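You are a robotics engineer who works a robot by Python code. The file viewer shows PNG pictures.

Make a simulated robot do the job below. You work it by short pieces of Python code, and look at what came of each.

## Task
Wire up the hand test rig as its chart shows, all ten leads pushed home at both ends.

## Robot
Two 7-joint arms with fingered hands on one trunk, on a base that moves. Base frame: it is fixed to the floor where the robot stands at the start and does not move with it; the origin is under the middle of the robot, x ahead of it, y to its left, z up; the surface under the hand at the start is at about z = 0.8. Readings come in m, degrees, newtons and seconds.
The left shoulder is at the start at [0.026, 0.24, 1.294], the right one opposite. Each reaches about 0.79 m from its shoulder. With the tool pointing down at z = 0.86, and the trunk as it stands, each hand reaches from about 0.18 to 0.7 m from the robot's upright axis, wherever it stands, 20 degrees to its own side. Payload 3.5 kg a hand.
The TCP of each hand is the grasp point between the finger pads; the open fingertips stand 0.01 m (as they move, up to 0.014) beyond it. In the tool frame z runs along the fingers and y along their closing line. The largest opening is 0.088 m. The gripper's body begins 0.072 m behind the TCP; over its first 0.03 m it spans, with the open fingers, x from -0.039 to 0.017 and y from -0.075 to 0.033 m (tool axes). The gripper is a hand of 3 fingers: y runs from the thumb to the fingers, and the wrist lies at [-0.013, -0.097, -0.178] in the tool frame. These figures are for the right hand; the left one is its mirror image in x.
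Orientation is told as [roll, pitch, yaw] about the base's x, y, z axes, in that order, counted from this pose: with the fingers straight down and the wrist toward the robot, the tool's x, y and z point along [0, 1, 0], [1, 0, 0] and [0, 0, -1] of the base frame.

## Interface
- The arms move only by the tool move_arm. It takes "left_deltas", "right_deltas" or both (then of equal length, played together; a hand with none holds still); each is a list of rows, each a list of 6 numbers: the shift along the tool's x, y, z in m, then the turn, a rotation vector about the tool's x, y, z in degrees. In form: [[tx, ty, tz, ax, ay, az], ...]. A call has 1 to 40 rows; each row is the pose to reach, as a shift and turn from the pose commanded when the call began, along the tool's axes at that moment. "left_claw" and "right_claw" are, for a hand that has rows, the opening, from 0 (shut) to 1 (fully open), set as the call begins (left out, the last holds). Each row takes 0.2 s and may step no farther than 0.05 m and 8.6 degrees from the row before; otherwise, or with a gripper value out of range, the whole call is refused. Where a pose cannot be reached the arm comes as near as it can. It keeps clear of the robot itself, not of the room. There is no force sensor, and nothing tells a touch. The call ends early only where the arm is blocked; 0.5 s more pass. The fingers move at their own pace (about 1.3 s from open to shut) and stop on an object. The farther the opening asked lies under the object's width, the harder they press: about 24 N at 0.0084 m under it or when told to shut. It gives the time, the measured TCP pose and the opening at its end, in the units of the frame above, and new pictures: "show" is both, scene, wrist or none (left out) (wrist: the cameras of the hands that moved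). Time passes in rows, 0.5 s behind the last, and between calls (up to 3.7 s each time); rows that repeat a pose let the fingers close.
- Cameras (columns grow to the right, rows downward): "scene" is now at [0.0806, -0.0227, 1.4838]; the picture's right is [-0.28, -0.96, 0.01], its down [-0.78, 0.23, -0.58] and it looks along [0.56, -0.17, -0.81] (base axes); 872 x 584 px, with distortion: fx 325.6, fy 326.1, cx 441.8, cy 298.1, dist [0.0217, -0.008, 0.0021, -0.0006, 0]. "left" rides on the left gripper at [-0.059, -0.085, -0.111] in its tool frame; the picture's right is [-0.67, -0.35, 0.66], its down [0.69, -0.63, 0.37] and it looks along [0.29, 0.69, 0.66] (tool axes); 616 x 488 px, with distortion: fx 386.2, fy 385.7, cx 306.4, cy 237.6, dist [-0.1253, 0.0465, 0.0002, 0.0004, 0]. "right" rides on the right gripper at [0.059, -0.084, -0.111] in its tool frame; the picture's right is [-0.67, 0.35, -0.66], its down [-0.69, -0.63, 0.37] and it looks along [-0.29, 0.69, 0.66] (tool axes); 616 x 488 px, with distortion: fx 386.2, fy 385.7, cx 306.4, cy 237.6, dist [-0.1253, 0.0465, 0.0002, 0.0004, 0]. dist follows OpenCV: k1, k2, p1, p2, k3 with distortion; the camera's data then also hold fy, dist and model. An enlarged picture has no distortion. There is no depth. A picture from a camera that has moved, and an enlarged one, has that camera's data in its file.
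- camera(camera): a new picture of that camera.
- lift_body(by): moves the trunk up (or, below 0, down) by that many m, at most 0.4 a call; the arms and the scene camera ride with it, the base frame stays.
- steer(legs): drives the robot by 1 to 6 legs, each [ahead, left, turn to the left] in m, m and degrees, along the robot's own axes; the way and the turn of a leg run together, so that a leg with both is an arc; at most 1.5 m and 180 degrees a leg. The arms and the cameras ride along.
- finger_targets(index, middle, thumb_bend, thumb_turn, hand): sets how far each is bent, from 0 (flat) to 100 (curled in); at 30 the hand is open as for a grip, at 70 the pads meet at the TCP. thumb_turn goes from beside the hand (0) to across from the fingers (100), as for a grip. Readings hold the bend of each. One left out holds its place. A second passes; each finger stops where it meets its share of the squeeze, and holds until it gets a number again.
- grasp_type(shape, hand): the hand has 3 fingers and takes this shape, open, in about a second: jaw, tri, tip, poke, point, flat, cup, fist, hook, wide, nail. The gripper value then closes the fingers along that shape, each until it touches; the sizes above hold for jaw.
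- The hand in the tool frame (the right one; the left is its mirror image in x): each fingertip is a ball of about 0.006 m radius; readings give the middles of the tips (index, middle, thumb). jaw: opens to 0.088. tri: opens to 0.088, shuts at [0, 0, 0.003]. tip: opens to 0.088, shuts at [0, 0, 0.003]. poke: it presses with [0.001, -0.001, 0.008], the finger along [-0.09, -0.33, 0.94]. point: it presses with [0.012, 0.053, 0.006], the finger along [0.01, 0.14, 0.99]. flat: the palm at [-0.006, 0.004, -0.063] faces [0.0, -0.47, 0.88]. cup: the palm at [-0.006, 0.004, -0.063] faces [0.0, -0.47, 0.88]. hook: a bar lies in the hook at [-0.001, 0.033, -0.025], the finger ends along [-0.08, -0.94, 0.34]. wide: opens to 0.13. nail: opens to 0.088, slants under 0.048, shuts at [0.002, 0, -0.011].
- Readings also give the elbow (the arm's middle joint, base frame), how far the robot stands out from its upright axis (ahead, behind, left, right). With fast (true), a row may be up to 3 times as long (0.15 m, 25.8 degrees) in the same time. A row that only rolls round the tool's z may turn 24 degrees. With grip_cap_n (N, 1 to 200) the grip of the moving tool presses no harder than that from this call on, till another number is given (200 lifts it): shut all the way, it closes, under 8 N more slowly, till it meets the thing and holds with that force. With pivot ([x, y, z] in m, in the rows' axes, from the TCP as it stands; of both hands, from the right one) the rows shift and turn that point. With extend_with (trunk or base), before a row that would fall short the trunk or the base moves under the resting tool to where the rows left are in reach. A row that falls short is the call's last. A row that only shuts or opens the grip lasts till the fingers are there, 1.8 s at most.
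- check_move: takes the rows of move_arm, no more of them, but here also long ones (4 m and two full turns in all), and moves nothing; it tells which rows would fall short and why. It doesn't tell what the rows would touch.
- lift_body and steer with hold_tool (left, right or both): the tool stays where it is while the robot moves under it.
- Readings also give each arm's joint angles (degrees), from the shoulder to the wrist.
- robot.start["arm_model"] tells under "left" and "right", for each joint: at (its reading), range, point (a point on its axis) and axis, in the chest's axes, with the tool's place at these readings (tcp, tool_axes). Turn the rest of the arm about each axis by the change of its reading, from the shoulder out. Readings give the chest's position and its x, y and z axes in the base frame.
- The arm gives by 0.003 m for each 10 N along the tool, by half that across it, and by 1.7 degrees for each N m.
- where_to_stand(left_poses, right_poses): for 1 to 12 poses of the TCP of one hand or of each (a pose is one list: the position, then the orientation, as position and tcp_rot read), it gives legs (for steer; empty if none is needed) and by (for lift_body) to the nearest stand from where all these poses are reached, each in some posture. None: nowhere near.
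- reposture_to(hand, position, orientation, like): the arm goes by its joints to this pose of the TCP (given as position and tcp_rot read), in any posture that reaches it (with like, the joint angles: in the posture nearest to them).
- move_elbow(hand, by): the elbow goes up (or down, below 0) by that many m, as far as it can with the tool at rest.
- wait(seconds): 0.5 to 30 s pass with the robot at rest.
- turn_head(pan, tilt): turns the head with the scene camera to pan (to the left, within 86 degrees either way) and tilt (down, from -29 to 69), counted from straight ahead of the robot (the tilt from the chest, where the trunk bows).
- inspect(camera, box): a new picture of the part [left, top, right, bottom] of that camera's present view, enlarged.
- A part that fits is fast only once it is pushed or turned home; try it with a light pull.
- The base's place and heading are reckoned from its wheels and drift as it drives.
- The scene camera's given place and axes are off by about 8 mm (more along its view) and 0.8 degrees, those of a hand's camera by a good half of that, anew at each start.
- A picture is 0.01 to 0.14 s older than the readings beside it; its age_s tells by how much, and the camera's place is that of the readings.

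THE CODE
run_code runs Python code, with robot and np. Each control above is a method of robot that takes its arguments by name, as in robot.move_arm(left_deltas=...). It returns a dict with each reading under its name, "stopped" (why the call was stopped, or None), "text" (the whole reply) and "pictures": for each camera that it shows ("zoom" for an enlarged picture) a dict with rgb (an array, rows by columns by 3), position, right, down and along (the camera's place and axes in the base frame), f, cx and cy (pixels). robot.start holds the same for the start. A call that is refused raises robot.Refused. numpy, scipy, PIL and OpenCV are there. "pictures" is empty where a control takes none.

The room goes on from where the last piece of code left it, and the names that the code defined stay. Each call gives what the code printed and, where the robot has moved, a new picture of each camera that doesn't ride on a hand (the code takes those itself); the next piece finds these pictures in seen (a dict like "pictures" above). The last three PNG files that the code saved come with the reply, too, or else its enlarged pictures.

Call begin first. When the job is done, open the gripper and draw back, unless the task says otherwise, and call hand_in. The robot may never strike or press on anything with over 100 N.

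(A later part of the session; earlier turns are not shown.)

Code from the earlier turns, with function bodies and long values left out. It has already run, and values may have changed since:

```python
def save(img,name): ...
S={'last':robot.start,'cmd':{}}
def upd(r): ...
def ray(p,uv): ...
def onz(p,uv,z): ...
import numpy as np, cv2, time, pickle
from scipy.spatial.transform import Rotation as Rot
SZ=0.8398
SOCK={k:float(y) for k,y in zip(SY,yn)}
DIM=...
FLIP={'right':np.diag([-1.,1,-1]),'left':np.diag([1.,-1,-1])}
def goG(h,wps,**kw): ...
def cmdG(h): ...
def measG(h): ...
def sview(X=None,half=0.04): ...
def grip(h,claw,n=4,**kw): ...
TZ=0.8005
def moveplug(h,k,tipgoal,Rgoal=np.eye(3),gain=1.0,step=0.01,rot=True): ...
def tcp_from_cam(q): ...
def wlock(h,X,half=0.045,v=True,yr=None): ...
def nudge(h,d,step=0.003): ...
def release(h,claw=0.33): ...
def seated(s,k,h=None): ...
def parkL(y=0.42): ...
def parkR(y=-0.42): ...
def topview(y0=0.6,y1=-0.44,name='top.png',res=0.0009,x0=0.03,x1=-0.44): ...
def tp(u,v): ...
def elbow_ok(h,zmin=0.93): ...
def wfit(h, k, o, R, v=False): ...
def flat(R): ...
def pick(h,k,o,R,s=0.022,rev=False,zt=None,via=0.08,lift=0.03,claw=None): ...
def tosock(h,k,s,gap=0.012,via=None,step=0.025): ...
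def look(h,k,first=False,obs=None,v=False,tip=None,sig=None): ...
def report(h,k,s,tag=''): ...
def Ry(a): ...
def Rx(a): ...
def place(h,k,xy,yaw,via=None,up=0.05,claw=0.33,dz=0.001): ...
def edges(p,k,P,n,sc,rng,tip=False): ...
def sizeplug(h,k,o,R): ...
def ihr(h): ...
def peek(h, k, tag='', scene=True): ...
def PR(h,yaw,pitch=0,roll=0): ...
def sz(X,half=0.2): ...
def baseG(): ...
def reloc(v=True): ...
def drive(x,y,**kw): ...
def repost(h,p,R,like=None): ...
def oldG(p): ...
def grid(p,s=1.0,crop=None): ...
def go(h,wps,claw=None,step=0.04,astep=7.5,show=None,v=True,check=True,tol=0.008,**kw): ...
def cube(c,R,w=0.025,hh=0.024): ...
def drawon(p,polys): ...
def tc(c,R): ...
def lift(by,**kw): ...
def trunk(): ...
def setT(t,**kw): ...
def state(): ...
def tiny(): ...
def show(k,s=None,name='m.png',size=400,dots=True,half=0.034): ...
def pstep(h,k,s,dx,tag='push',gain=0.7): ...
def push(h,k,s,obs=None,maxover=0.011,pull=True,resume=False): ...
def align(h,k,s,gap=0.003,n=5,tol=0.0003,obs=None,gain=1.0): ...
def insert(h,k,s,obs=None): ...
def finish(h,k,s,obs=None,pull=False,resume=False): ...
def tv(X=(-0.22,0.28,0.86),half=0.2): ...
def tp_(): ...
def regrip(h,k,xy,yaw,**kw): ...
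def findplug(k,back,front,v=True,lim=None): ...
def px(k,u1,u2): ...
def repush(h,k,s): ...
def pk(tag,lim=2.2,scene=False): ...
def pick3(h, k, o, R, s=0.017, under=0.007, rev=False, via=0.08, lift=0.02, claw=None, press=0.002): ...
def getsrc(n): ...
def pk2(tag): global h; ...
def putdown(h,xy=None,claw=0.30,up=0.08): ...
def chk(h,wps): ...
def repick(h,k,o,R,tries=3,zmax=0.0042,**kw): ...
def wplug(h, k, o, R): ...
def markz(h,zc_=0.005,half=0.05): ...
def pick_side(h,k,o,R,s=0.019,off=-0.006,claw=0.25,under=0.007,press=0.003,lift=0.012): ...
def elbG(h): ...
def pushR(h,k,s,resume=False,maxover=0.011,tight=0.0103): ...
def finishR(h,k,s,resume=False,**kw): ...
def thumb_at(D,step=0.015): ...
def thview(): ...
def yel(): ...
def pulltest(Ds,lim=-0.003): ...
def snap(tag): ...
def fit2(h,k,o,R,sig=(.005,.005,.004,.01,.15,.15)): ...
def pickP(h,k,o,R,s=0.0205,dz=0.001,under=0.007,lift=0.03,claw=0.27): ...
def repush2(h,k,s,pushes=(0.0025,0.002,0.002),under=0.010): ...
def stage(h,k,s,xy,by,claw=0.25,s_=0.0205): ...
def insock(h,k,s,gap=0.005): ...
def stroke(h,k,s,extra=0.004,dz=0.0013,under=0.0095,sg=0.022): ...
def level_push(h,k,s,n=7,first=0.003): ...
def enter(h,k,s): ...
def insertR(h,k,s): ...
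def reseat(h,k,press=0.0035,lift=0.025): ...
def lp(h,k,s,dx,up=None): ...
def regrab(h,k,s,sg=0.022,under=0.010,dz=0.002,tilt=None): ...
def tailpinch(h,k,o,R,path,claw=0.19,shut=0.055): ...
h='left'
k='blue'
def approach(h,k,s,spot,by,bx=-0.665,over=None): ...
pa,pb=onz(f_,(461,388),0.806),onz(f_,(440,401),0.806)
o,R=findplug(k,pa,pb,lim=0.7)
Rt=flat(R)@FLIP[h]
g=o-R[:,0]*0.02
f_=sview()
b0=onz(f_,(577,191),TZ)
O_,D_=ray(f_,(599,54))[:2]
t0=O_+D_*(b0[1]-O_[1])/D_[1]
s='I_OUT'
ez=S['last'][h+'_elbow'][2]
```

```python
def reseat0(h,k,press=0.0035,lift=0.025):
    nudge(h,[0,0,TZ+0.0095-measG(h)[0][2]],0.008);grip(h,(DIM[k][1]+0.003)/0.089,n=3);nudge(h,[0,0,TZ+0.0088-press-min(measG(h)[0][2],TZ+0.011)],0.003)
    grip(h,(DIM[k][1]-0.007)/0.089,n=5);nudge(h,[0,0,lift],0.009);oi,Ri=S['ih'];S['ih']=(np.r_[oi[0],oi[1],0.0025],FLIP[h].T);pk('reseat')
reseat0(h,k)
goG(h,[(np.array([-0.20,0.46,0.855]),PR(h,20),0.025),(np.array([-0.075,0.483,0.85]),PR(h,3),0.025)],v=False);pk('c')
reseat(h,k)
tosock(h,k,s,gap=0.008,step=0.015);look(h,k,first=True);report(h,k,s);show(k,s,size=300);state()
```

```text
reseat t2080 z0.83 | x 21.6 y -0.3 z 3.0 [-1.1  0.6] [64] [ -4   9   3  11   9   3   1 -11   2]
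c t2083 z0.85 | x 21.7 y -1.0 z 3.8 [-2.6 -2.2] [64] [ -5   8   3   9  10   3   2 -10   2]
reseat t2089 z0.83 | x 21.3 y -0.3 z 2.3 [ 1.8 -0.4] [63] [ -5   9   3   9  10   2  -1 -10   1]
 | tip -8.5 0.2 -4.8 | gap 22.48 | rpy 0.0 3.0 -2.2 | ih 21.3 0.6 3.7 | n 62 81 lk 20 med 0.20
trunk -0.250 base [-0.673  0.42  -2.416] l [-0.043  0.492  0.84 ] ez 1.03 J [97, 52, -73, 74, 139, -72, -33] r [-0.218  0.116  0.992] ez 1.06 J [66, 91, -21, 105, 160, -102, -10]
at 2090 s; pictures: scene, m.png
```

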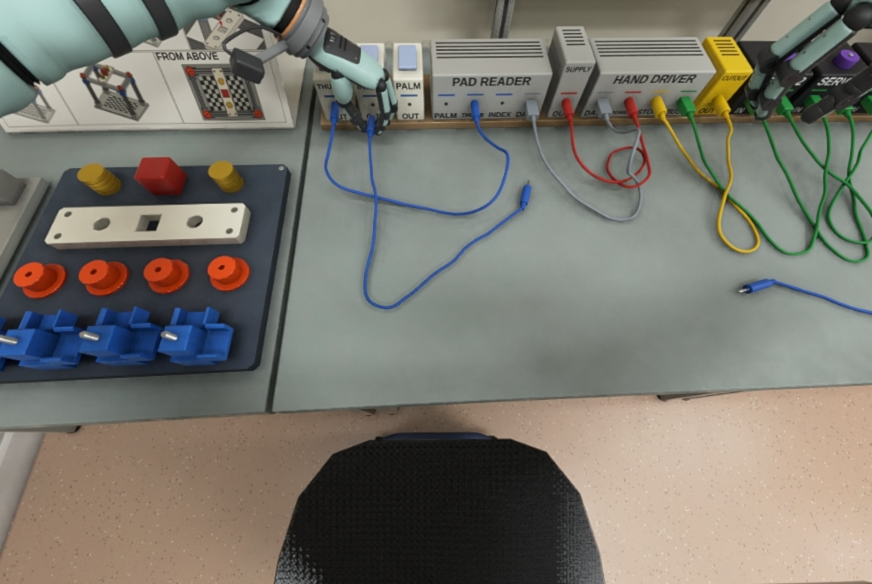

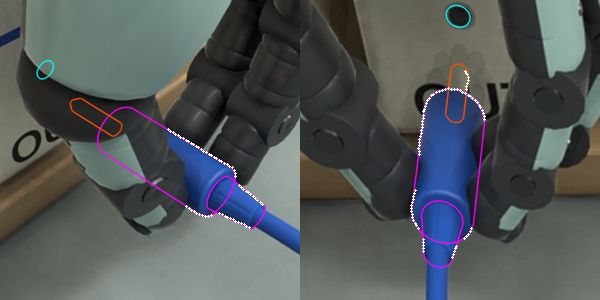

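```python
def enter(h,k,s,stop=0.0045):
    if not align(h,k,s,gap=0.003,n=6,gain=0.9): return False
    Lt=DIM[k][3];tipx=lambda:S['plug'][0][0]+Lt;x0,c0=S['plug'][0][0],cmdG(h)[0][0];over=lambda:(cmdG(h)[0][0]-c0)-(S['plug'][0][0]-x0);log=[]
    def lk():
        look(h,k,tip=());a=Rot.from_matrix(S['plug'][1]).as_euler('xyz',degrees=True);log.append('t%.1f ov%.1f ih%.1f/%.1f p%.1f y%.1f'%(tipx()*1000,over()*1000,abs(S['ih'][0][0])*1000,S['ih'][0][2]*1000,a[1],a[2]));return a
    try:
        moveplug(h,k,[0.003,SOCK[s],SZ+0.0004],rot=False,step=0.003);a=lk()
        for i in range(6):
            if tipx()>stop or over()>0.0045 or(tipx()<0.0012 and over()>0.003): break
            if tipx()>0.0033 and S['ih'][0][2]>0.0045: break
            o,R=S['plug'];lat=np.zeros(3)
            if tipx()>0.001: lat[1:]=np.clip(np.array([SOCK[s],SZ+0.0006])-(o-R[:,0]*0.018)[1:],-0.001,0.001)*0.6
            nudge(h,lat+[0.002,0,0]);a=lk()
    finally: print(' | '.join(log))
    return tipx()>0.003
def insertR(h,k,s):
    if not enter(h,k,s): show(k,s,size=300);print('NOT IN');return False
    regrab(h,k,s,sg=0.0228,under=0.0095,dz=0.002,tilt=1);return level_push(h,k,s,n=11)
insertR(h,k,s)
```

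```text
al2 | tip -2.6 0.7 0.6 | gap 16.64 | rpy -0.0 -0.4 0.3 | ih 21.3 -0.3 3.3 | n 63 90 lk 12 med 0.18
t2.5 ov0.5 ih21.4/2.9 p-1.7 y-0.3 | t3.8 ov1.2 ih21.0/3.2 p-0.9 y-0.2 | t4.7 ov2.3 ih20.7/3.7 p0.1 y0.0
regrab | tip 3.9 -0.0 1.1 | gap 9.71 | rpy 0.0 -13.0 -2.9 | ih 22.2 -1.8 5.9 | n 45 65 lk 18 med 0.17
Traceback (most recent call last):
  File "code242", line 19, in <module>
    insertR(h,k,s)
    ~~~~~~~^^^^^^^
  File "code242", line 18, in insertR
    regrab(h,k,s,sg=0.0228,under=0.0095,dz=0.002,tilt=1);return level_push(h,k,s,n=11)
                                                                ~~~~~~~~~~^^^^^^^^^^^^
  File "code213", line 10, in level_push
    nudge(h,lat+[dx,0,0]);g,a=lk()
                              ~~^^
  File "code213", line 4, in lk
    look(h,k,tip=());o,R=S['plug'];a=Rot.from_matrix(R).as_euler('xyz',degrees=True);g=-o[0]
    ~~~~^^^^^^^^^^^^
Short: plug lost? n=[0, 0]
at 2100 s; pictures: scene, m.png
```

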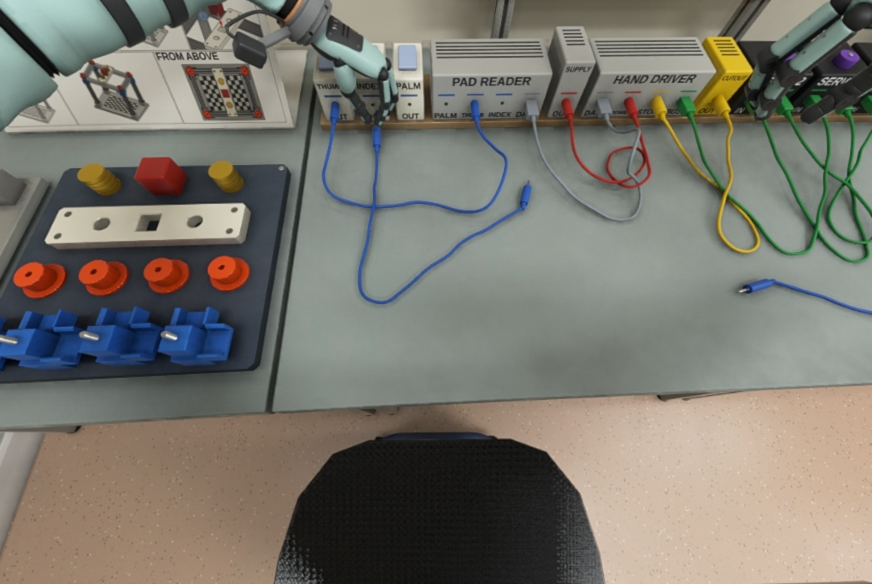

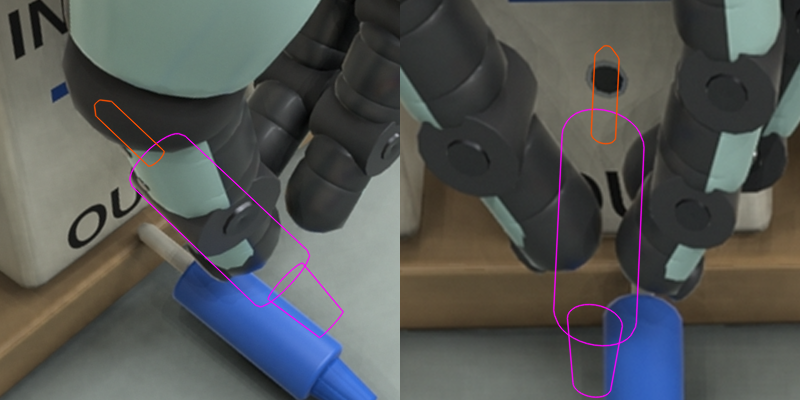

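```python
grip(h,0.25,n=2);nudge(h,[-0.02,0,0.03],0.012)
f_=sview();c_=onz(f_,(377,140),0.812);R=Ry(-15);o=c_+R[:,0]*0.015
o,R,pt=fit2(h,k,o,R,sig=(.006,.005,.006,.01,.3,.2));show(k,size=400)
```

```text
[-0.0166  0.4892  0.8128] [-0.  -9.7  0.5] {'n': [124, 139], 'sd': array([0.0004, 0.0003, 0.0005]), 'med': np.float64(0.11713845750854705)}
at 2103 s; pictures: scene, m.png
```

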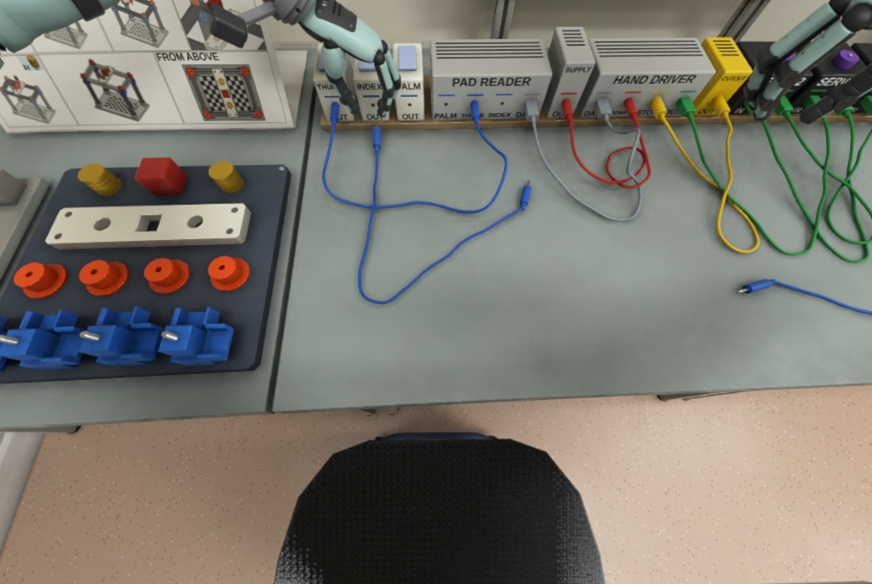

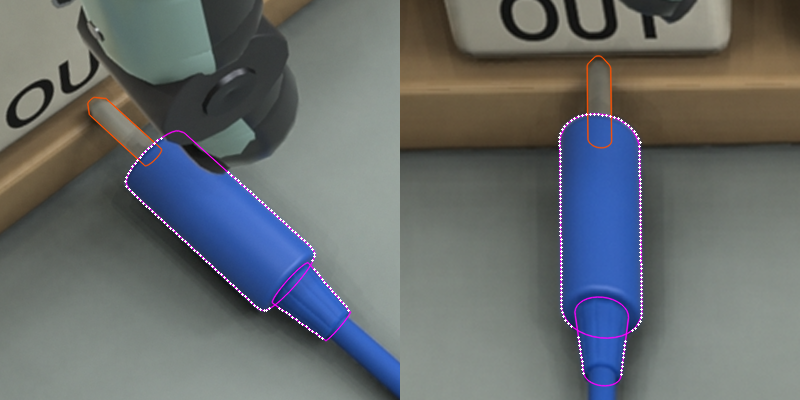

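```python
pickP(h,k,o,R,s=0.0205,dz=0.0003,lift=0.0,claw=0.24);nudge(h,[-0.015,0,0.02],0.008);pk('up')
tosock(h,k,s,gap=0.008,step=0.015);look(h,k,first=True);report(h,k,s)
ok=enter(h,k,s,stop=0.0075);show(k,s,size=300)
```

```text
up t2109 z0.83 | x 21.6 y -0.4 z 1.7 [1.7 3.5] [59] [-5 10  3  9  8  4  1 -9  2]
 | tip -7.6 1.8 -3.4 | gap 21.58 | rpy 0.0 0.3 1.1 | ih 22.0 -2.1 2.8 | n 60 91 lk 24 med 0.19
al2 | tip -2.7 0.6 -0.2 | gap 16.69 | rpy 0.0 0.0 -0.1 | ih 21.9 -2.2 1.7 | n 63 93 lk 19 med 0.19
t3.1 ov-0.1 ih21.6/1.2 p-0.1 y-1.9 | t4.8 ov0.2 ih21.0/1.3 p0.7 y-1.4 | t6.6 ov0.4 ih20.9/1.2 p-0.2 y-1.2 | t7.5 ov1.5 ih20.7/1.6 p0.7 y-1.5
at 2115 s; pictures: scene, m.png
```

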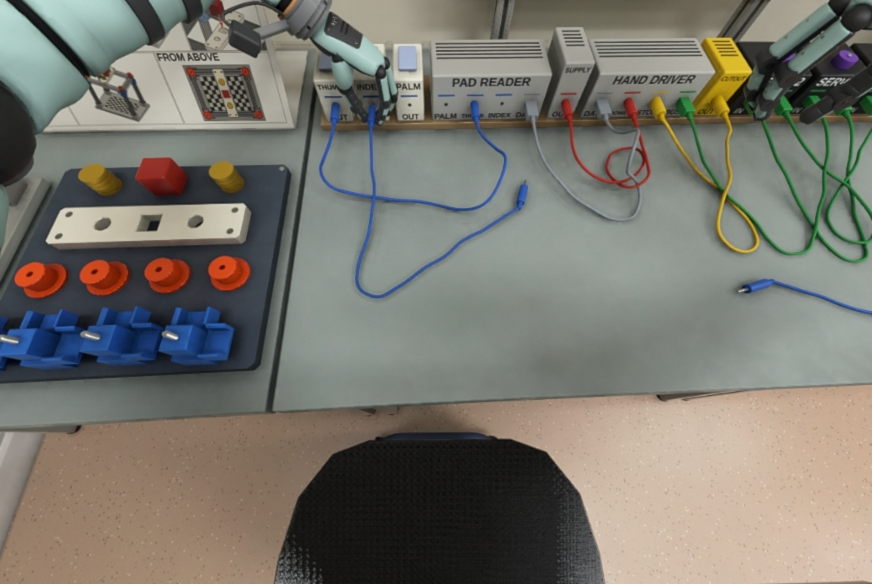

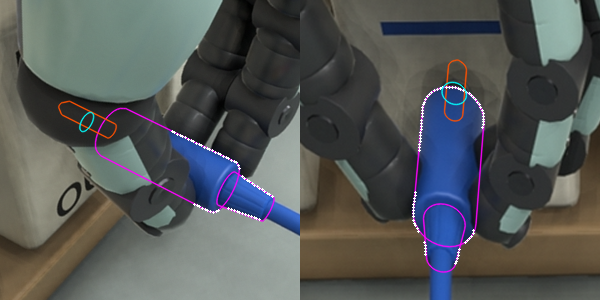

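```python
grip(h,(DIM[k][1]-0.0103)/0.089,n=3);level_push(h,k,s,n=10,first=0.0025)
```

```text
g6.1 ih21.1/1.7 p0.1 y-0.1 | g5.1 ih20.0/1.1 p-0.7 y-0.3 | g3.9 ih20.8/1.3 p0.1 y2.8 | g0.6 ih18.5/1.4 p0.0 y-3.2 | g-0.2 ih18.3/1.5 p0.7 y-1.0 | g0.0 ih17.1/1.9 p0.7 y0.1
seated I_OUT gap -1.15 dy dz [-0.31 -0.02] rpy [ 0.  -0.8 -0.5] [127]
at 2124 s; pictures: scene, m.png
```

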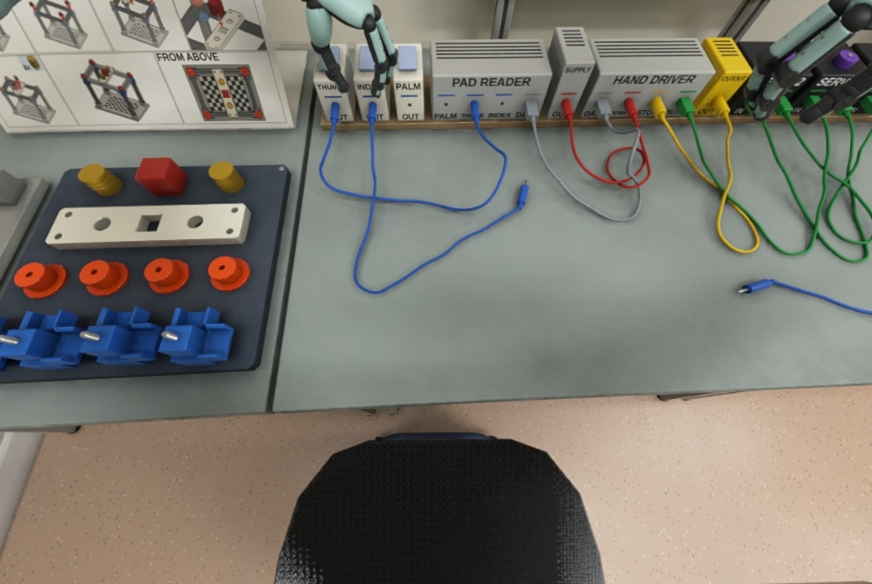

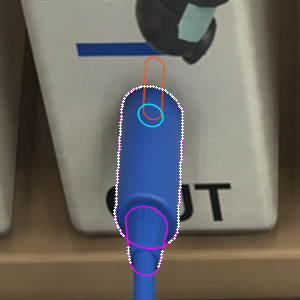

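```python
f_=sview();pa,pb=onz(f_,(521,205),0.806),onz(f_,(525,187),0.806)
goG('left',[(np.array([-0.13,0.52,0.98]),PR('left',5,5)),(np.array([-0.22,0.66,1.04]),PR('left',25))],v=False)
drive(-0.665,0.35);reloc(False)
h='right';s='R_INDEX';o,R=findplug(k,pa,pb)
goG(h,[(np.array([-0.17,0.24,0.95]),PR(h,-15))],v=False)
if repick(h,k,o,R,s=0.0205,claw=0.24,lift=0.022,press=0.004):
    goG(h,[(np.array([-0.12,0.29,0.858]),PR(h,0),0.025),(np.array([-0.065,0.298,0.856]),PR(h,0),0.025)],v=False)
    tosock(h,k,s,gap=0.008,step=0.015);look(h,k,first=True);report(h,k,s)
    ok=enter(h,k,s,stop=0.0072)
show(k,s,size=300)
```

```text
base [-0.665  0.353 -2.616]
find blue [-0.128   0.2738  0.8064] yaw -19 pitch 0.6  {0: 401} [119] med 0.14
pick n 72 wrist-scene [-1.1 -1.1  0.3] move [  1.8  -0.8 -16.3]
pick n 83 wrist-scene [ 0.1 -1.2  0.1] move [-1.9 -0.2 -6.4]
grip z 0.8072 w 0.0096 0.0076 [[4.2, 10.4, 3.0], [-9.1, 8.8, 2.9], [-0.5, -9.8, 1.7]]
up t2140 z0.83 | x -23.7 y -0.6 z 0.9 [ 5.8 -5.4] [20] [  4  10   3  -9   9   3   0 -10   2]
 | tip -8.3 -6.7 1.6 | gap 21.80 | rpy 0.0 -8.1 -13.1 | ih -24.2 -7.9 3.0 | n 62 96 lk 69 med 0.22
al2 | tip -3.4 -0.7 -0.4 | gap 17.36 | rpy 0.0 0.3 -0.6 | ih -24.6 -7.6 3.7 | n 62 84 lk 73 med 0.18
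t2.8 ov0.2 ih24.3/3.1 p-0.9 y-0.9 | t3.6 ov1.4 ih23.9/3.3 p-0.8 y-1.3 | t4.9 ov2.1 ih23.5/3.8 p0.0 y-0.9 | t7.6 ov1.4 ih23.6/3.2 p-1.4 y-1.9
at 2149 s; pictures: scene, m.png
```

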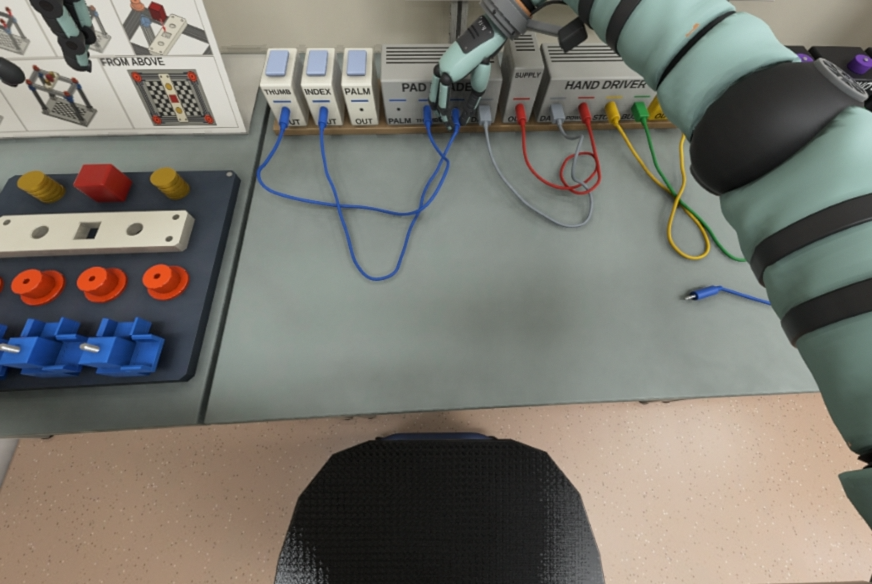

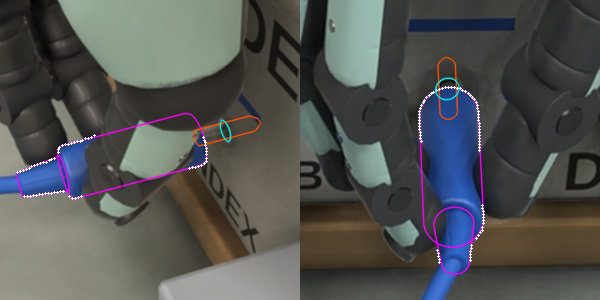

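```python
def regrab2(h,k,s,sg=0.0225,under=0.0095,dz=0.0013):
    gap=-S['plug'][0][0];grip(h,(DIM[k][1]+0.007)/0.089,n=3)
    pt,_=wlock(h,np.array([-0.01,SOCK[s],SZ]),v=False)['tcp'];g=np.array([-gap-sg,SOCK[s],SZ+0.001])
    goG(h,[(cmdG(h)[0]+g-pt,PR(h,0,1),0.005)],v=False)
    o,R=insock(h,k,s,gap);g=o-R[:,0]*sg+[0,0,dz-0.0006]
    for i in range(2):
        pt,Rtm=wlock(h,o,v=False)['tcp']
        if np.linalg.norm(g-pt)>0.0006: nudge(h,g-pt,0.005)
    pt,Rtm=wlock(h,o,v=False)['tcp'];S['ih']=(Rtm.T@(o-pt),Rtm.T@R)
    grip(h,max(0,(DIM[k][1]-under)/0.089),n=6);look(h,k,tip=());report(h,k,s,'regrab')
regrab2(h,k,s);level_push(h,k,s,n=11)
```

```text
in | tip 7.3 -0.2 1.2 | gap 6.71 | rpy 0.0 -3.1 -0.6 | ih -23.6 -7.6 3.2 | n 74 127 lk 33 med 0.15
tcp [-30.    0.3   2.3]
regrab | tip 7.4 -0.1 0.8 | gap 6.55 | rpy 0.0 -0.7 0.7 | ih -22.4 -0.2 -0.6 | n 57 82 lk 41 med 0.16
g6.6 ih22.4/-0.6 p-0.6 y0.7 | g6.1 ih22.0/-0.5 p-0.2 y0.1 | g5.0 ih21.2/-0.7 p-0.7 y-0.5 | g4.4 ih20.0/-1.0 p-1.3 y0.6 | g3.1 ih19.3/-0.9 p-0.2 y-0.3 | g0.4 ih19.1/-0.7 p0.5 y-0.5 | g-0.1 ih17.7/-1.1 p0.7 y-0.4
seated R_INDEX gap -0.95 dy dz [-0.3   0.15] rpy [-0.  -0.6  0.3] [123]
at 2162 s; pictures: scene, m.png
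```

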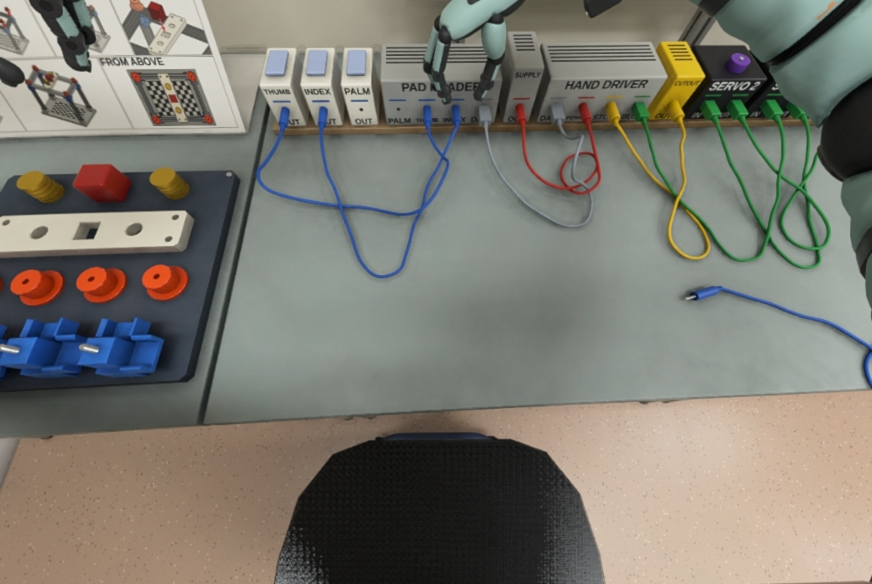

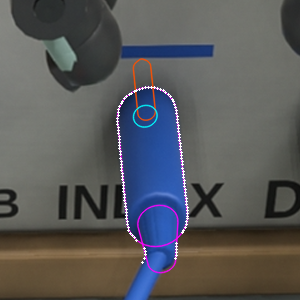

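```python
drive(-0.665,0.31);reloc(False);seated('R_DATA','gray')
repush2('right','gray','R_DATA');seated('R_DATA','gray');show('gray','R_DATA',size=300)
```

```text
base [-0.663  0.306 -2.29 ]
seated R_DATA gap 0.48 dy dz [-0.16  0.04] rpy [ 1.5  0.8 -0.3] [146]
R_DATA ['0.46', '0.26 ih21.0', '0.15 ih19.3', '0.33 ih17.7']
seated R_DATA gap 0.24 dy dz [-0.27  0.05] rpy [0.7 0.7 0.2] [144]
at 2175 s; pictures: scene, m.png
```

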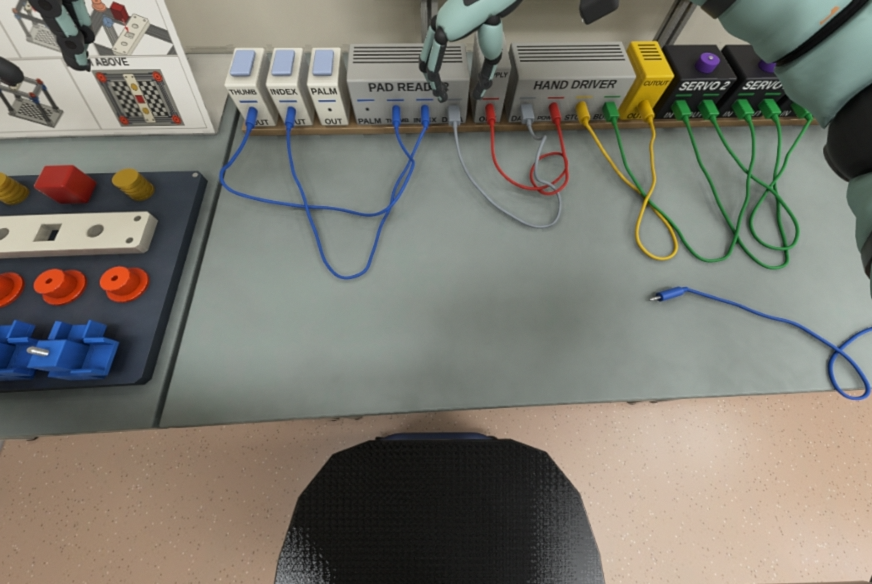

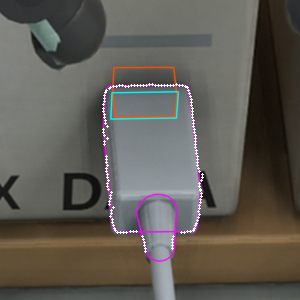

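```python
goG('right',[(np.array([-0.09,0.25,0.95]),PR('right',0,5))],v=False)
drive(-0.665,0.20);reloc(False);seated('D_DATA','gray')
repush2('right','gray','D_DATA');seated('D_DATA','gray');show('gray','D_DATA',size=300)
```

```text
base [-0.669  0.199 -2.787]
seated D_DATA gap -0.03 dy dz [-0.33 -0.07] rpy [-1.7  1.9 -0.4] [144]
D_DATA ['0.42', '0.60 ih20.3', '0.63 ih19.4', '0.51 ih17.9']
seated D_DATA gap -0.22 dy dz [-0.33 -0.1 ] rpy [-1.2  2.7 -0.9] [143]
at 2188 s; pictures: scene, m.png
```

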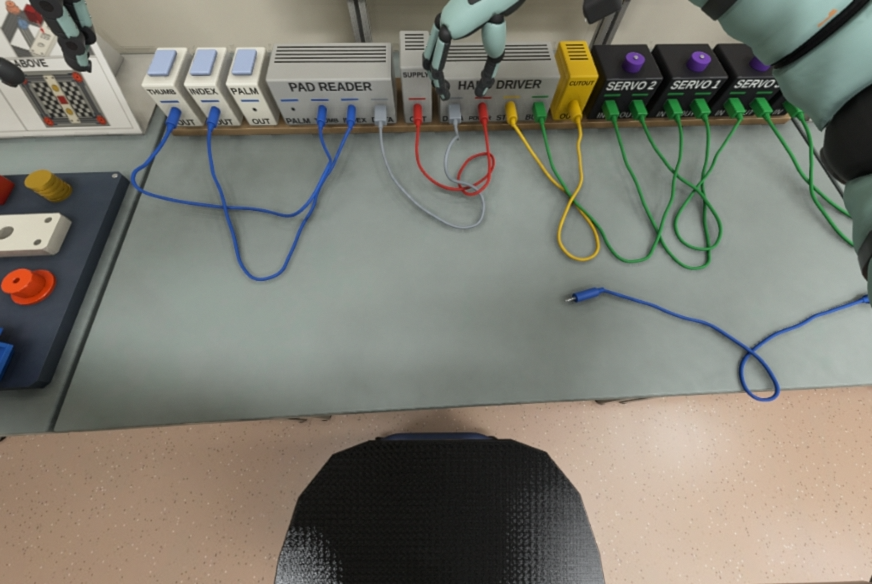

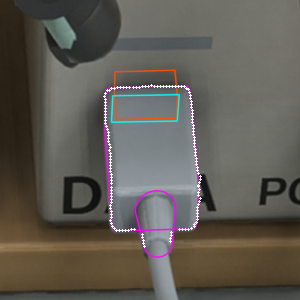

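```python
f_=sview();pa,pb=onz(f_,(596,292),0.806),onz(f_,(575,298),0.806)
goG('right',[(np.array([-0.13,0.10,0.98]),PR('right',0,5)),(np.array([-0.21,-0.10,1.0]),PR('right',-10))],v=False)
drive(-0.75,0.10);setT(-0.13);drive(-0.76,-0.17);reloc(False)
h='left';k='blue';s='P_OUT';o,R=findplug(k,pa,pb)
goG(h,[(np.array([-0.29,0.02,0.94]),PR(h,90))],v=False)
if repick(h,k,o,R,s=0.0205,claw=0.24,lift=0.012,press=0.0035):
    goG(h,[(np.array([-0.30,0.06,0.825]),PR(h,85),0.02)],v=False)
    drive(-0.75,0.06);reloc(False);pk('a')
state();tiny()
```

```text
base [-0.754  0.097 -2.185]
base [-0.76  -0.172 -3.085]
find blue [-0.2998  0.0171  0.8063] yaw 106 pitch 2.9  {0: 267} [144] med 0.38
pick n 83 wrist-scene [ 2.  -0.4  0.2] move [  1.    0.7 -17.6]
pick n 82 wrist-scene [ 1.9 -1.  -0.2] move [-1.4 -1.2 -4.6]
grip z 0.8091 w 0.0083 0.0085 [[-6.4, 6.9, 2.4], [8.8, 9.2, 2.9], [0.2, -11.1, 0.8]]
up t2207 z0.82 | x 20.1 y -1.1 z 3.1 [-0.1 -0.6] [66] [ -6   7   2   9   9   3   0 -11   1]
base [-0.752  0.065 -3.367]
a t2212 z0.82 | x 20.4 y -0.8 z 3.4 [0.5 1.6] [65] [ -6   9   2   9   9   3   0 -11   1]
trunk -0.128 base [-0.751  0.062 -3.439] l [-0.289  0.286  0.824] ez 1.11 J [53, 74, -73, 124, 46, -69, 100] r [-0.292 -0.245  1.117] ez 1.19 J [70, 78, -36, 93, 155, -105, -14]
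at 2212 s; pictures: scene
```

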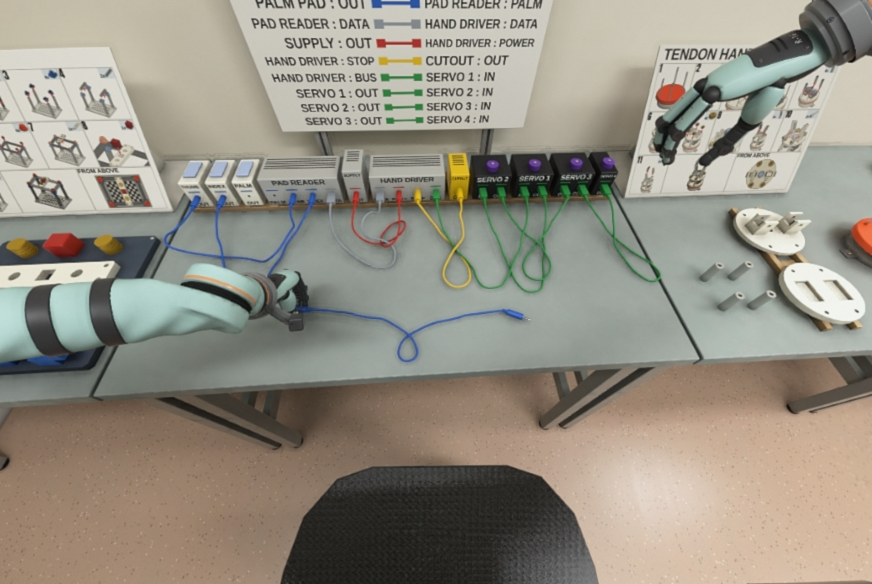

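```python
nudge(h,[-0.012,0,0.008]);drive(-0.745,0.28);reloc(False);pk('b')
goG(h,[(np.r_[-0.275,0.51,0.825],PR(h,55),0.02),(np.r_[-0.275,0.51,TZ+0.0105],PR(h,55),0.006)],v=False)
drive(-0.70,0.37,hold_tool=h);setT(-0.18,hold_tool=h);reloc(False)
state();pk('r');tiny()
```

```text
base [-0.744  0.288 -3.339]
b t2215 z0.83 | x 20.6 y -0.6 z 4.0 [-0.6 -0.3] [67] [ -6   9   2   9   9   3   2 -11   2]
base [-0.7    0.37  -3.573]
trunk -0.180 base [-0.701  0.369 -3.603] l [-0.274  0.507  0.812] ez 1.07 J [63, 74, -73, 135, 53, -63, 78] r [-0.246  0.063  1.064] ez 1.13 J [69, 82, -31, 98, 156, -105, -12]
r t2222 z0.81 | x 20.0 y -0.9 z 4.1 [0.3 0.9] [65] [ -5   9   3   9   9   3   0 -11   2]
at 2222 s; pictures: scene
```

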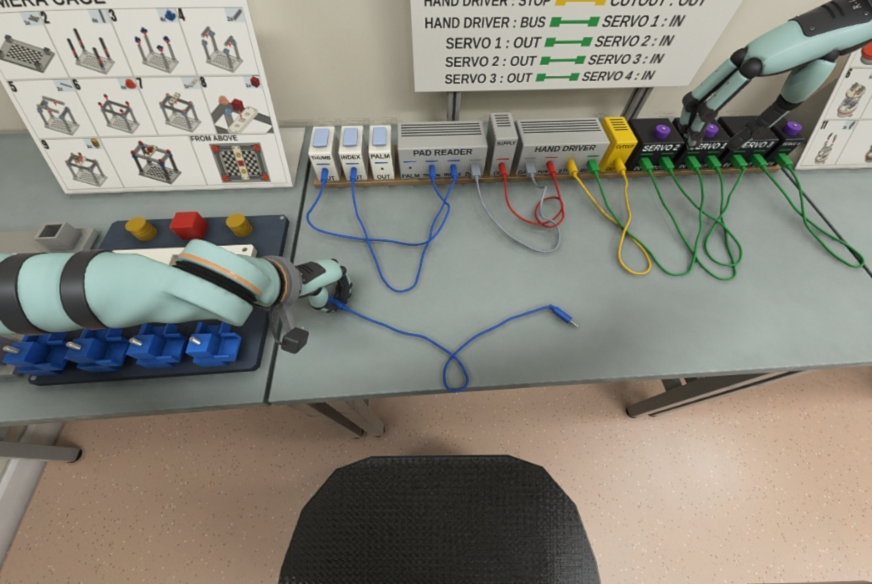

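```python
reseat0(h,k)
goG(h,[(np.array([-0.22,0.49,0.86]),PR(h,35),0.025),(np.array([-0.06,0.44,0.86]),PR(h,10),0.025),(np.array([-0.07,0.428,0.825]),PR(h,3),0.015)],v=False);pk('c')
nudge(h,[0,0,TZ+0.0115-measG(h)[0][2]],0.006)
drive(-0.668,0.375,hold_tool=h);setT(-0.25,hold_tool=h);reloc(False)
ez=S['last'][h+'_elbow'][2]
if ez>1.06: upd(robot.move_elbow(hand=h,by=1.03-ez))
state();pk('r');tiny()
```

```text
reseat t2227 z0.83 | x 20.8 y 0.3 z 3.0 [0.  2.5] [66] [-4 10  3  9  8  3  0 -9  2]
c t2231 z0.82 | x 21.2 y -0.0 z 3.3 [-0.2  0.5] [65] [-4  9  3  9  8  3  2 -9  2]
base [-0.669  0.377 -3.603]
trunk -0.250 base [-0.67   0.377 -3.637] l [-0.073  0.425  0.815] ez 1.04 J [95, 55, -76, 85, 132, -62, -26] r [-0.215  0.067  0.993] ez 1.06 J [68, 89, -23, 104, 159, -104, -10]
r t2238 z0.81 | x 21.0 y -1.0 z 8.0 [-3.3  3. ] [55] [-5  6  2 10  8  2  1 -5  0]
Traceback (most recent call last):
  File "code252", line 7, in <module>
    state();pk('r');tiny()
            ~~^^^^^
  File "code112", line 7, in pk
    if abs(c[2]*1000-3)>lim+1.5 or abs(a[1])>20: show(k,size=300);raise Short('slipping')
                                                                  ^^^^^^^^^^^^^^^^^^^^^^^
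Short: slipping
at 2238 s; pictures: scene, m.png
```

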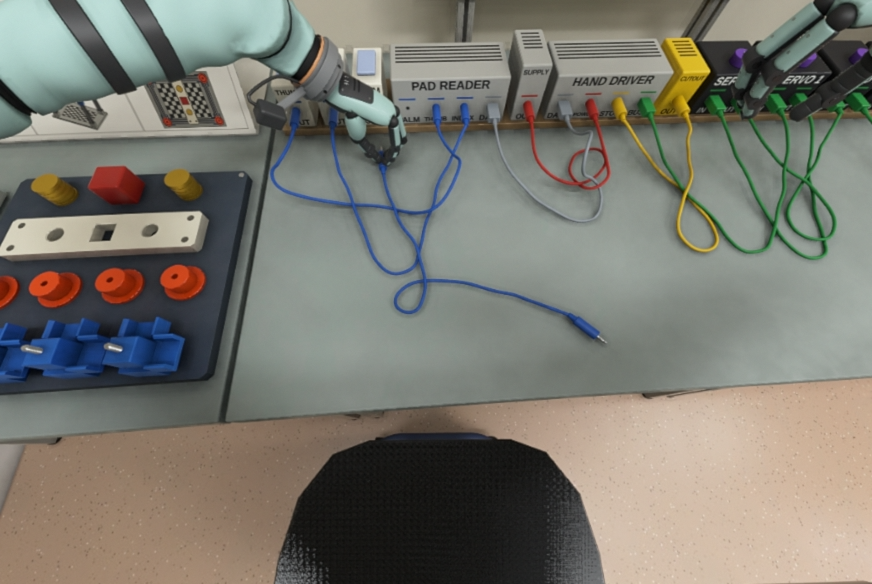

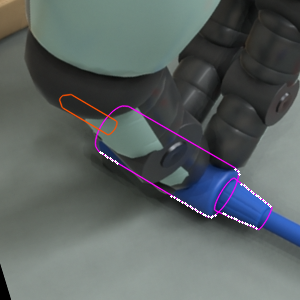

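```python
grip(h,0.22,n=3);nudge(h,[0,0,0.012],0.006)
pm,Rm=measG(h);R=flat(Rm@FLIP[h].T);o,R=wplug(h,k,pm+R[:,0]*0.021,R)
if repick(h,k,o,R,s=0.0205,claw=0.23,lift=0.022,press=0.004,via=0.025):
    tosock(h,k,s,gap=0.008,step=0.015);look(h,k,first=True);report(h,k,s)
    ok=enter(h,k,s,stop=0.0072)
show(k,s,size=300)
```

```text
wplug [-0.0518  0.4285  0.8062] yaw 7 [73] 0.23
pick n 81 wrist-scene [-0.2  1.  -0.1] move [ -0.1  -0.5 -14.1]
pick n 79 wrist-scene [ 0.8 -1.2  0.1] move [ 0.7  0.2 -6.9]
grip z 0.8091 w 0.0092 0.009 [[-5.0, 10.4, 4.0], [10.7, 7.2, 3.2], [-0.1, -10.7, 1.5]]
up t2246 z0.83 | x 20.9 y -1.0 z 2.2 [2.7 3.3] [61] [ -5  10   4  11   7   3   0 -11   2]
 | tip -8.9 1.3 0.8 | gap 22.81 | rpy 0.0 -4.6 2.9 | ih 21.2 -2.8 2.2 | n 63 87 lk 26 med 0.15
al4 | tip -2.2 0.7 -0.3 | gap 16.23 | rpy 0.0 -0.5 1.2 | ih 21.4 -2.1 3.1 | n 64 83 lk 15 med 0.12
t2.8 ov0.2 ih21.2/2.7 p-1.2 y0.6 | t4.1 ov0.9 ih20.4/2.6 p-0.6 y0.2 | t5.1 ov1.9 ih20.0/2.4 p-1.0 y-0.1 | t7.1 ov1.9 ih20.2/2.1 p-1.7 y-0.1 | t8.0 ov3.0 ih19.7/3.2 p0.2 y-0.2
at 2254 s; pictures: scene, m.png
```

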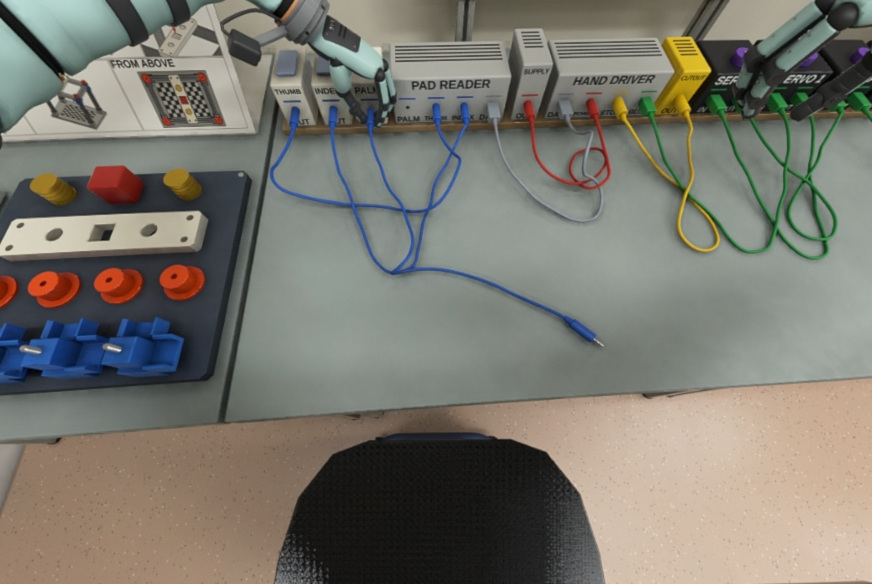

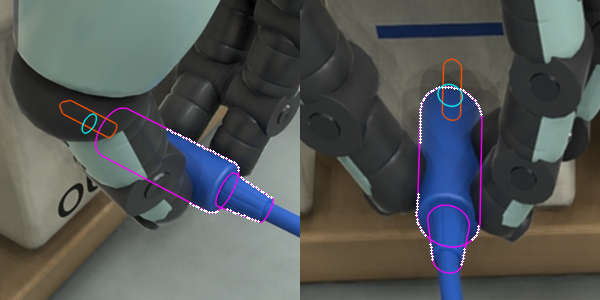

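```python
regrab2(h,k,s,dz=0.002);level_push(h,k,s,n=11)
```

```text
in | tip 8.1 -0.5 1.0 | gap 5.94 | rpy 0.0 -1.3 -0.4 | ih 19.7 -1.6 3.2 | n 76 127 lk 3 med 0.19
tcp [-28.1  -0.9   0.5]
regrab | tip 8.3 -0.5 0.6 | gap 5.66 | rpy -0.0 1.3 -1.4 | ih 22.9 1.3 -0.3 | n 54 80 lk 12 med 0.16
g5.6 ih22.9/-0.3 p1.3 y-1.4 | g5.8 ih24.1/0.2 p1.7 y0.8 | g5.6 ih23.0/0.2 p2.0 y0.2 | g5.0 ih22.1/-0.2 p0.7 y1.7 | g4.2 ih21.0/-1.0 p-0.7 y1.0 | g1.9 ih21.1/-0.9 p-0.9 y0.7 | g-0.2 ih21.1/-0.6 p0.1 y-0.2 | g-0.2 ih20.1/-0.7 p-0.5 y0.1
seated P_OUT gap -1.11 dy dz [-0.34 -0.01] rpy [ 0.  -0.9 -0.2] [127]
at 2268 s; pictures: scene, m.png
```

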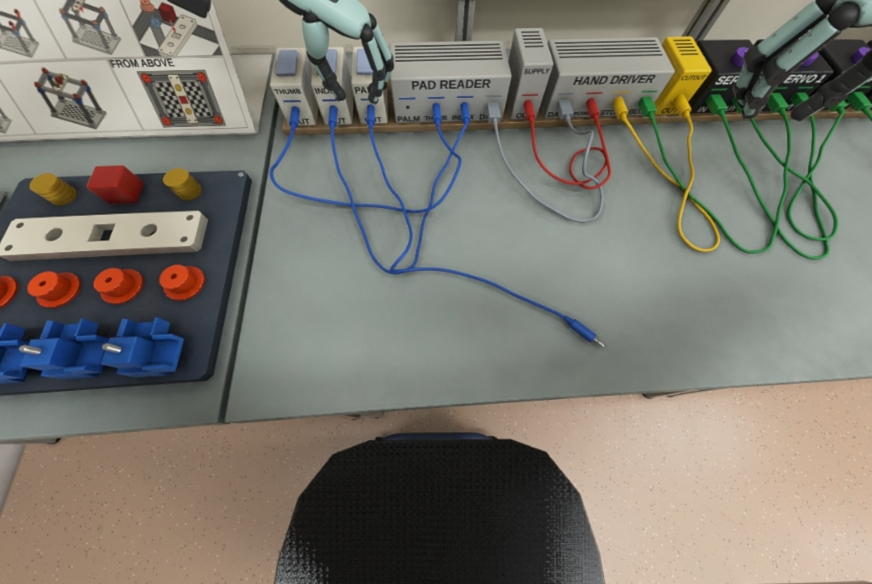

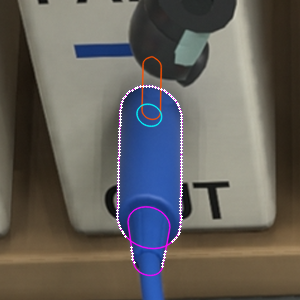

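```python
f_=sview();pa,pb=onz(f_,(573,322),0.806),onz(f_,(592,338),0.806)
goG('left',[(np.array([-0.13,0.48,0.98]),PR('left',5,5)),(np.array([-0.22,0.66,1.04]),PR('left',25))],v=False)
drive(-0.76,0.40);setT(-0.11);drive(-0.79,0.47);reloc(False)
h='right';s='R_PALM';o,R=findplug(k,pa,pb);Rt=flat(R)@FLIP[h];g=o-R[:,0]*0.02
chk(h,[(np.array([-0.34,0.18,0.98]),PR(h,-80)),(g+[0,0,0.06],Rt),(g,Rt)]);state();show(k,size=300)
```

```text
base [-0.761  0.4   -3.437]
base [-0.792  0.473 -3.337]
find blue [-0.3561  0.1747  0.8064] yaw -136 pitch 0.8  {0: 288} [139] med 0.36
18 every row is in reach
right fingertips at the last pose, as now bent (base frame): [[0.444, 0.075, 0.802], [0.431, 0.068, 0.803], [0.417, 0.108, 0.803]]
trunk -0.109 base [-0.788  0.471 -3.333] l [-0.337  0.758  1.181] ez 1.26 J [70, 95, -39, 103, 153, -91, -3] r [-0.331  0.166  1.132] ez 1.20 J [68, 76, -34, 91, 154, -107, -13]
at 2276 s; pictures: scene, m.png
```

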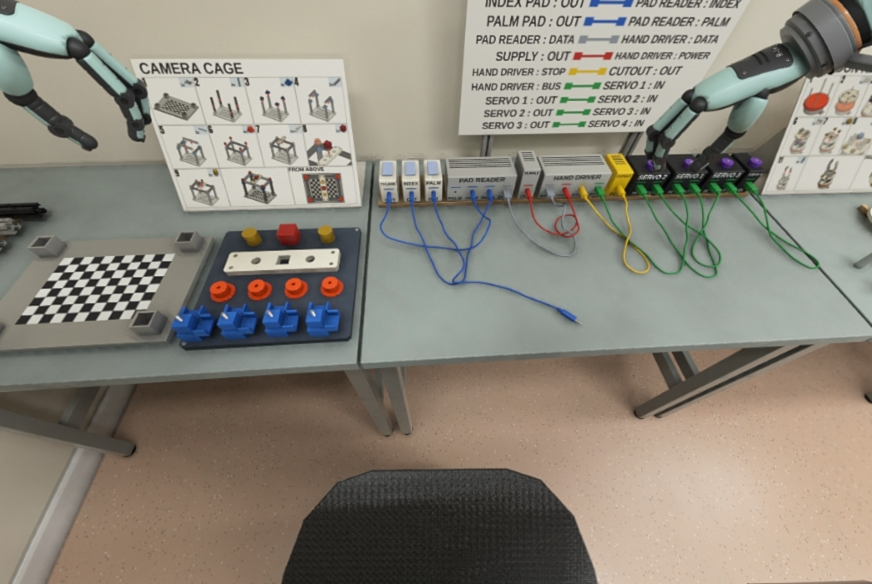

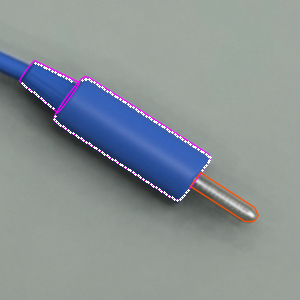

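```python
goG(h,[(np.array([-0.34,0.18,0.98]),PR(h,-80))],v=False)
if repick(h,k,o,R,s=0.0205,claw=0.24,lift=0.012,press=0.0035):
    goG(h,[(np.array([-0.29,0.19,0.825]),PR(h,-100),0.02),(np.array([-0.20,0.26,0.825]),PR(h,-50),0.02),(np.array([-0.19,0.27,TZ+0.0105]),PR(h,-45),0.006)],v=False);pk('a')
    drive(-0.668,0.435,hold_tool=h);setT(-0.25,hold_tool=h);reloc(False)
    ez=S['last'][h+'_elbow'][2]
    if ez>1.06: upd(robot.move_elbow(hand=h,by=1.03-ez))
state();im,_=markz(h);save(im[::2,::2],'m.png')
```

```text
pick n 86 wrist-scene [3.5 1.  0.1] move [  1.4   2.  -15.5]
pick n 80 wrist-scene [2.8 2.3 0.1] move [-0.8 -0.1 -4.4]
grip z 0.8090 w 0.009 0.0089 [[5.2, 8.8, 2.3], [-8.9, 9.5, 2.9], [0.3, -10.1, 2.2]]
up t2288 z0.82 | x -19.4 y -1.5 z 1.8 [0.4 4.8] [65] [  5   9   2  -9  10   3   0 -10   2]
a t2293 z0.81 | x -20.7 y -1.2 z 3.3 [-0.7  1.5] [63] [  4   8   3 -10   9   2  -2 -10   2]
base [-0.676  0.435 -3.233]
trunk -0.250 base [-0.679  0.437 -3.317] l [-0.225  0.72   1.042] ez 1.15 J [60, 115, -20, 111, 165, -84, -10] r [-0.198  0.269  0.81 ] ez 1.02 J [78, 76, -63, 128, 84, -60, 45]
at 2300 s; pictures: scene, m.png
```

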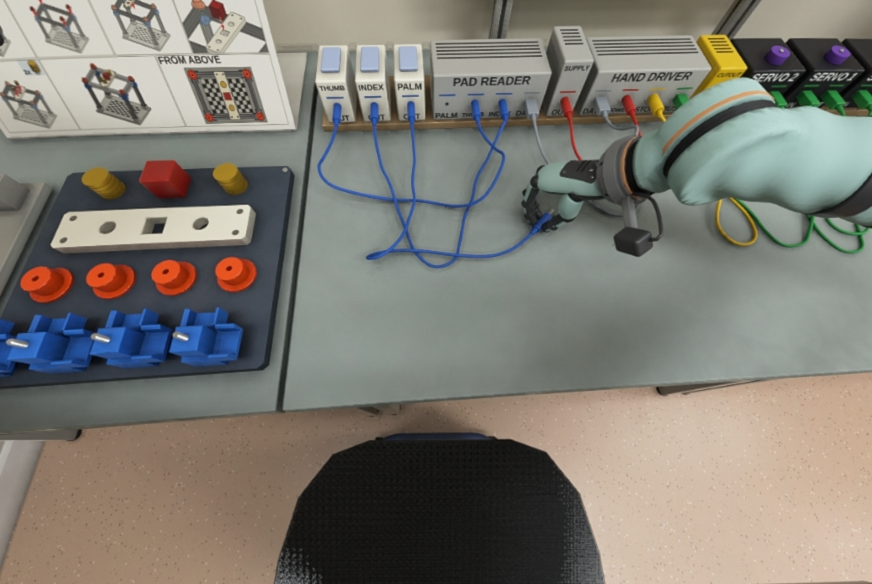

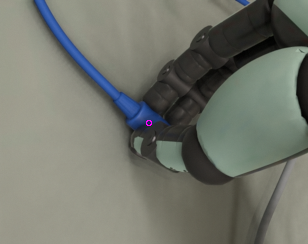

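```python
reseat0(h,k)
goG(h,[(np.array([-0.17,0.31,0.86]),PR(h,-25),0.025),(np.array([-0.075,0.385,0.862]),PR(h,-3),0.025),(np.array([-0.065,0.386,0.83]),PR(h,0),0.015)],v=False);pk('c')
reseat(h,k)
tosock(h,k,s,gap=0.008,step=0.015);look(h,k,first=True);report(h,k,s)
ok=enter(h,k,s,stop=0.0072)
show(k,s,size=300)
```

```text
reseat t2305 z0.83 | x -21.9 y 0.9 z 2.8 [ 0.7 -2.8] [61] [  4  10   2 -10  10   2  -1  -9   1]
c t2310 z0.83 | x -20.8 y -0.7 z 5.0 [ 0.2 -2.7] [55] [  6  10   4 -10   9   5   0 -11   2]
reseat t2317 z0.83 | x -21.4 y -1.0 z 3.5 [-0.3 -2. ] [59] [  5  10   3  -9   9   4   1 -11   3]
 | tip -8.1 -3.4 0.1 | gap 22.07 | rpy -0.0 -0.6 -2.1 | ih -21.4 -3.2 3.8 | n 55 92 lk 55 med 0.20
al1 | tip -2.6 0.0 0.5 | gap 16.58 | rpy -0.0 -0.6 -0.2 | ih -21.4 -3.3 2.8 | n 55 89 lk 57 med 0.21
t2.5 ov0.5 ih21.3/2.0 p-3.4 y-0.5 | t3.4 ov1.6 ih20.9/2.1 p-3.1 y-0.4 | t3.6 ov3.4 ih19.0/5.3 p-7.2 y-2.2
at 2322 s; pictures: scene, m.png
```

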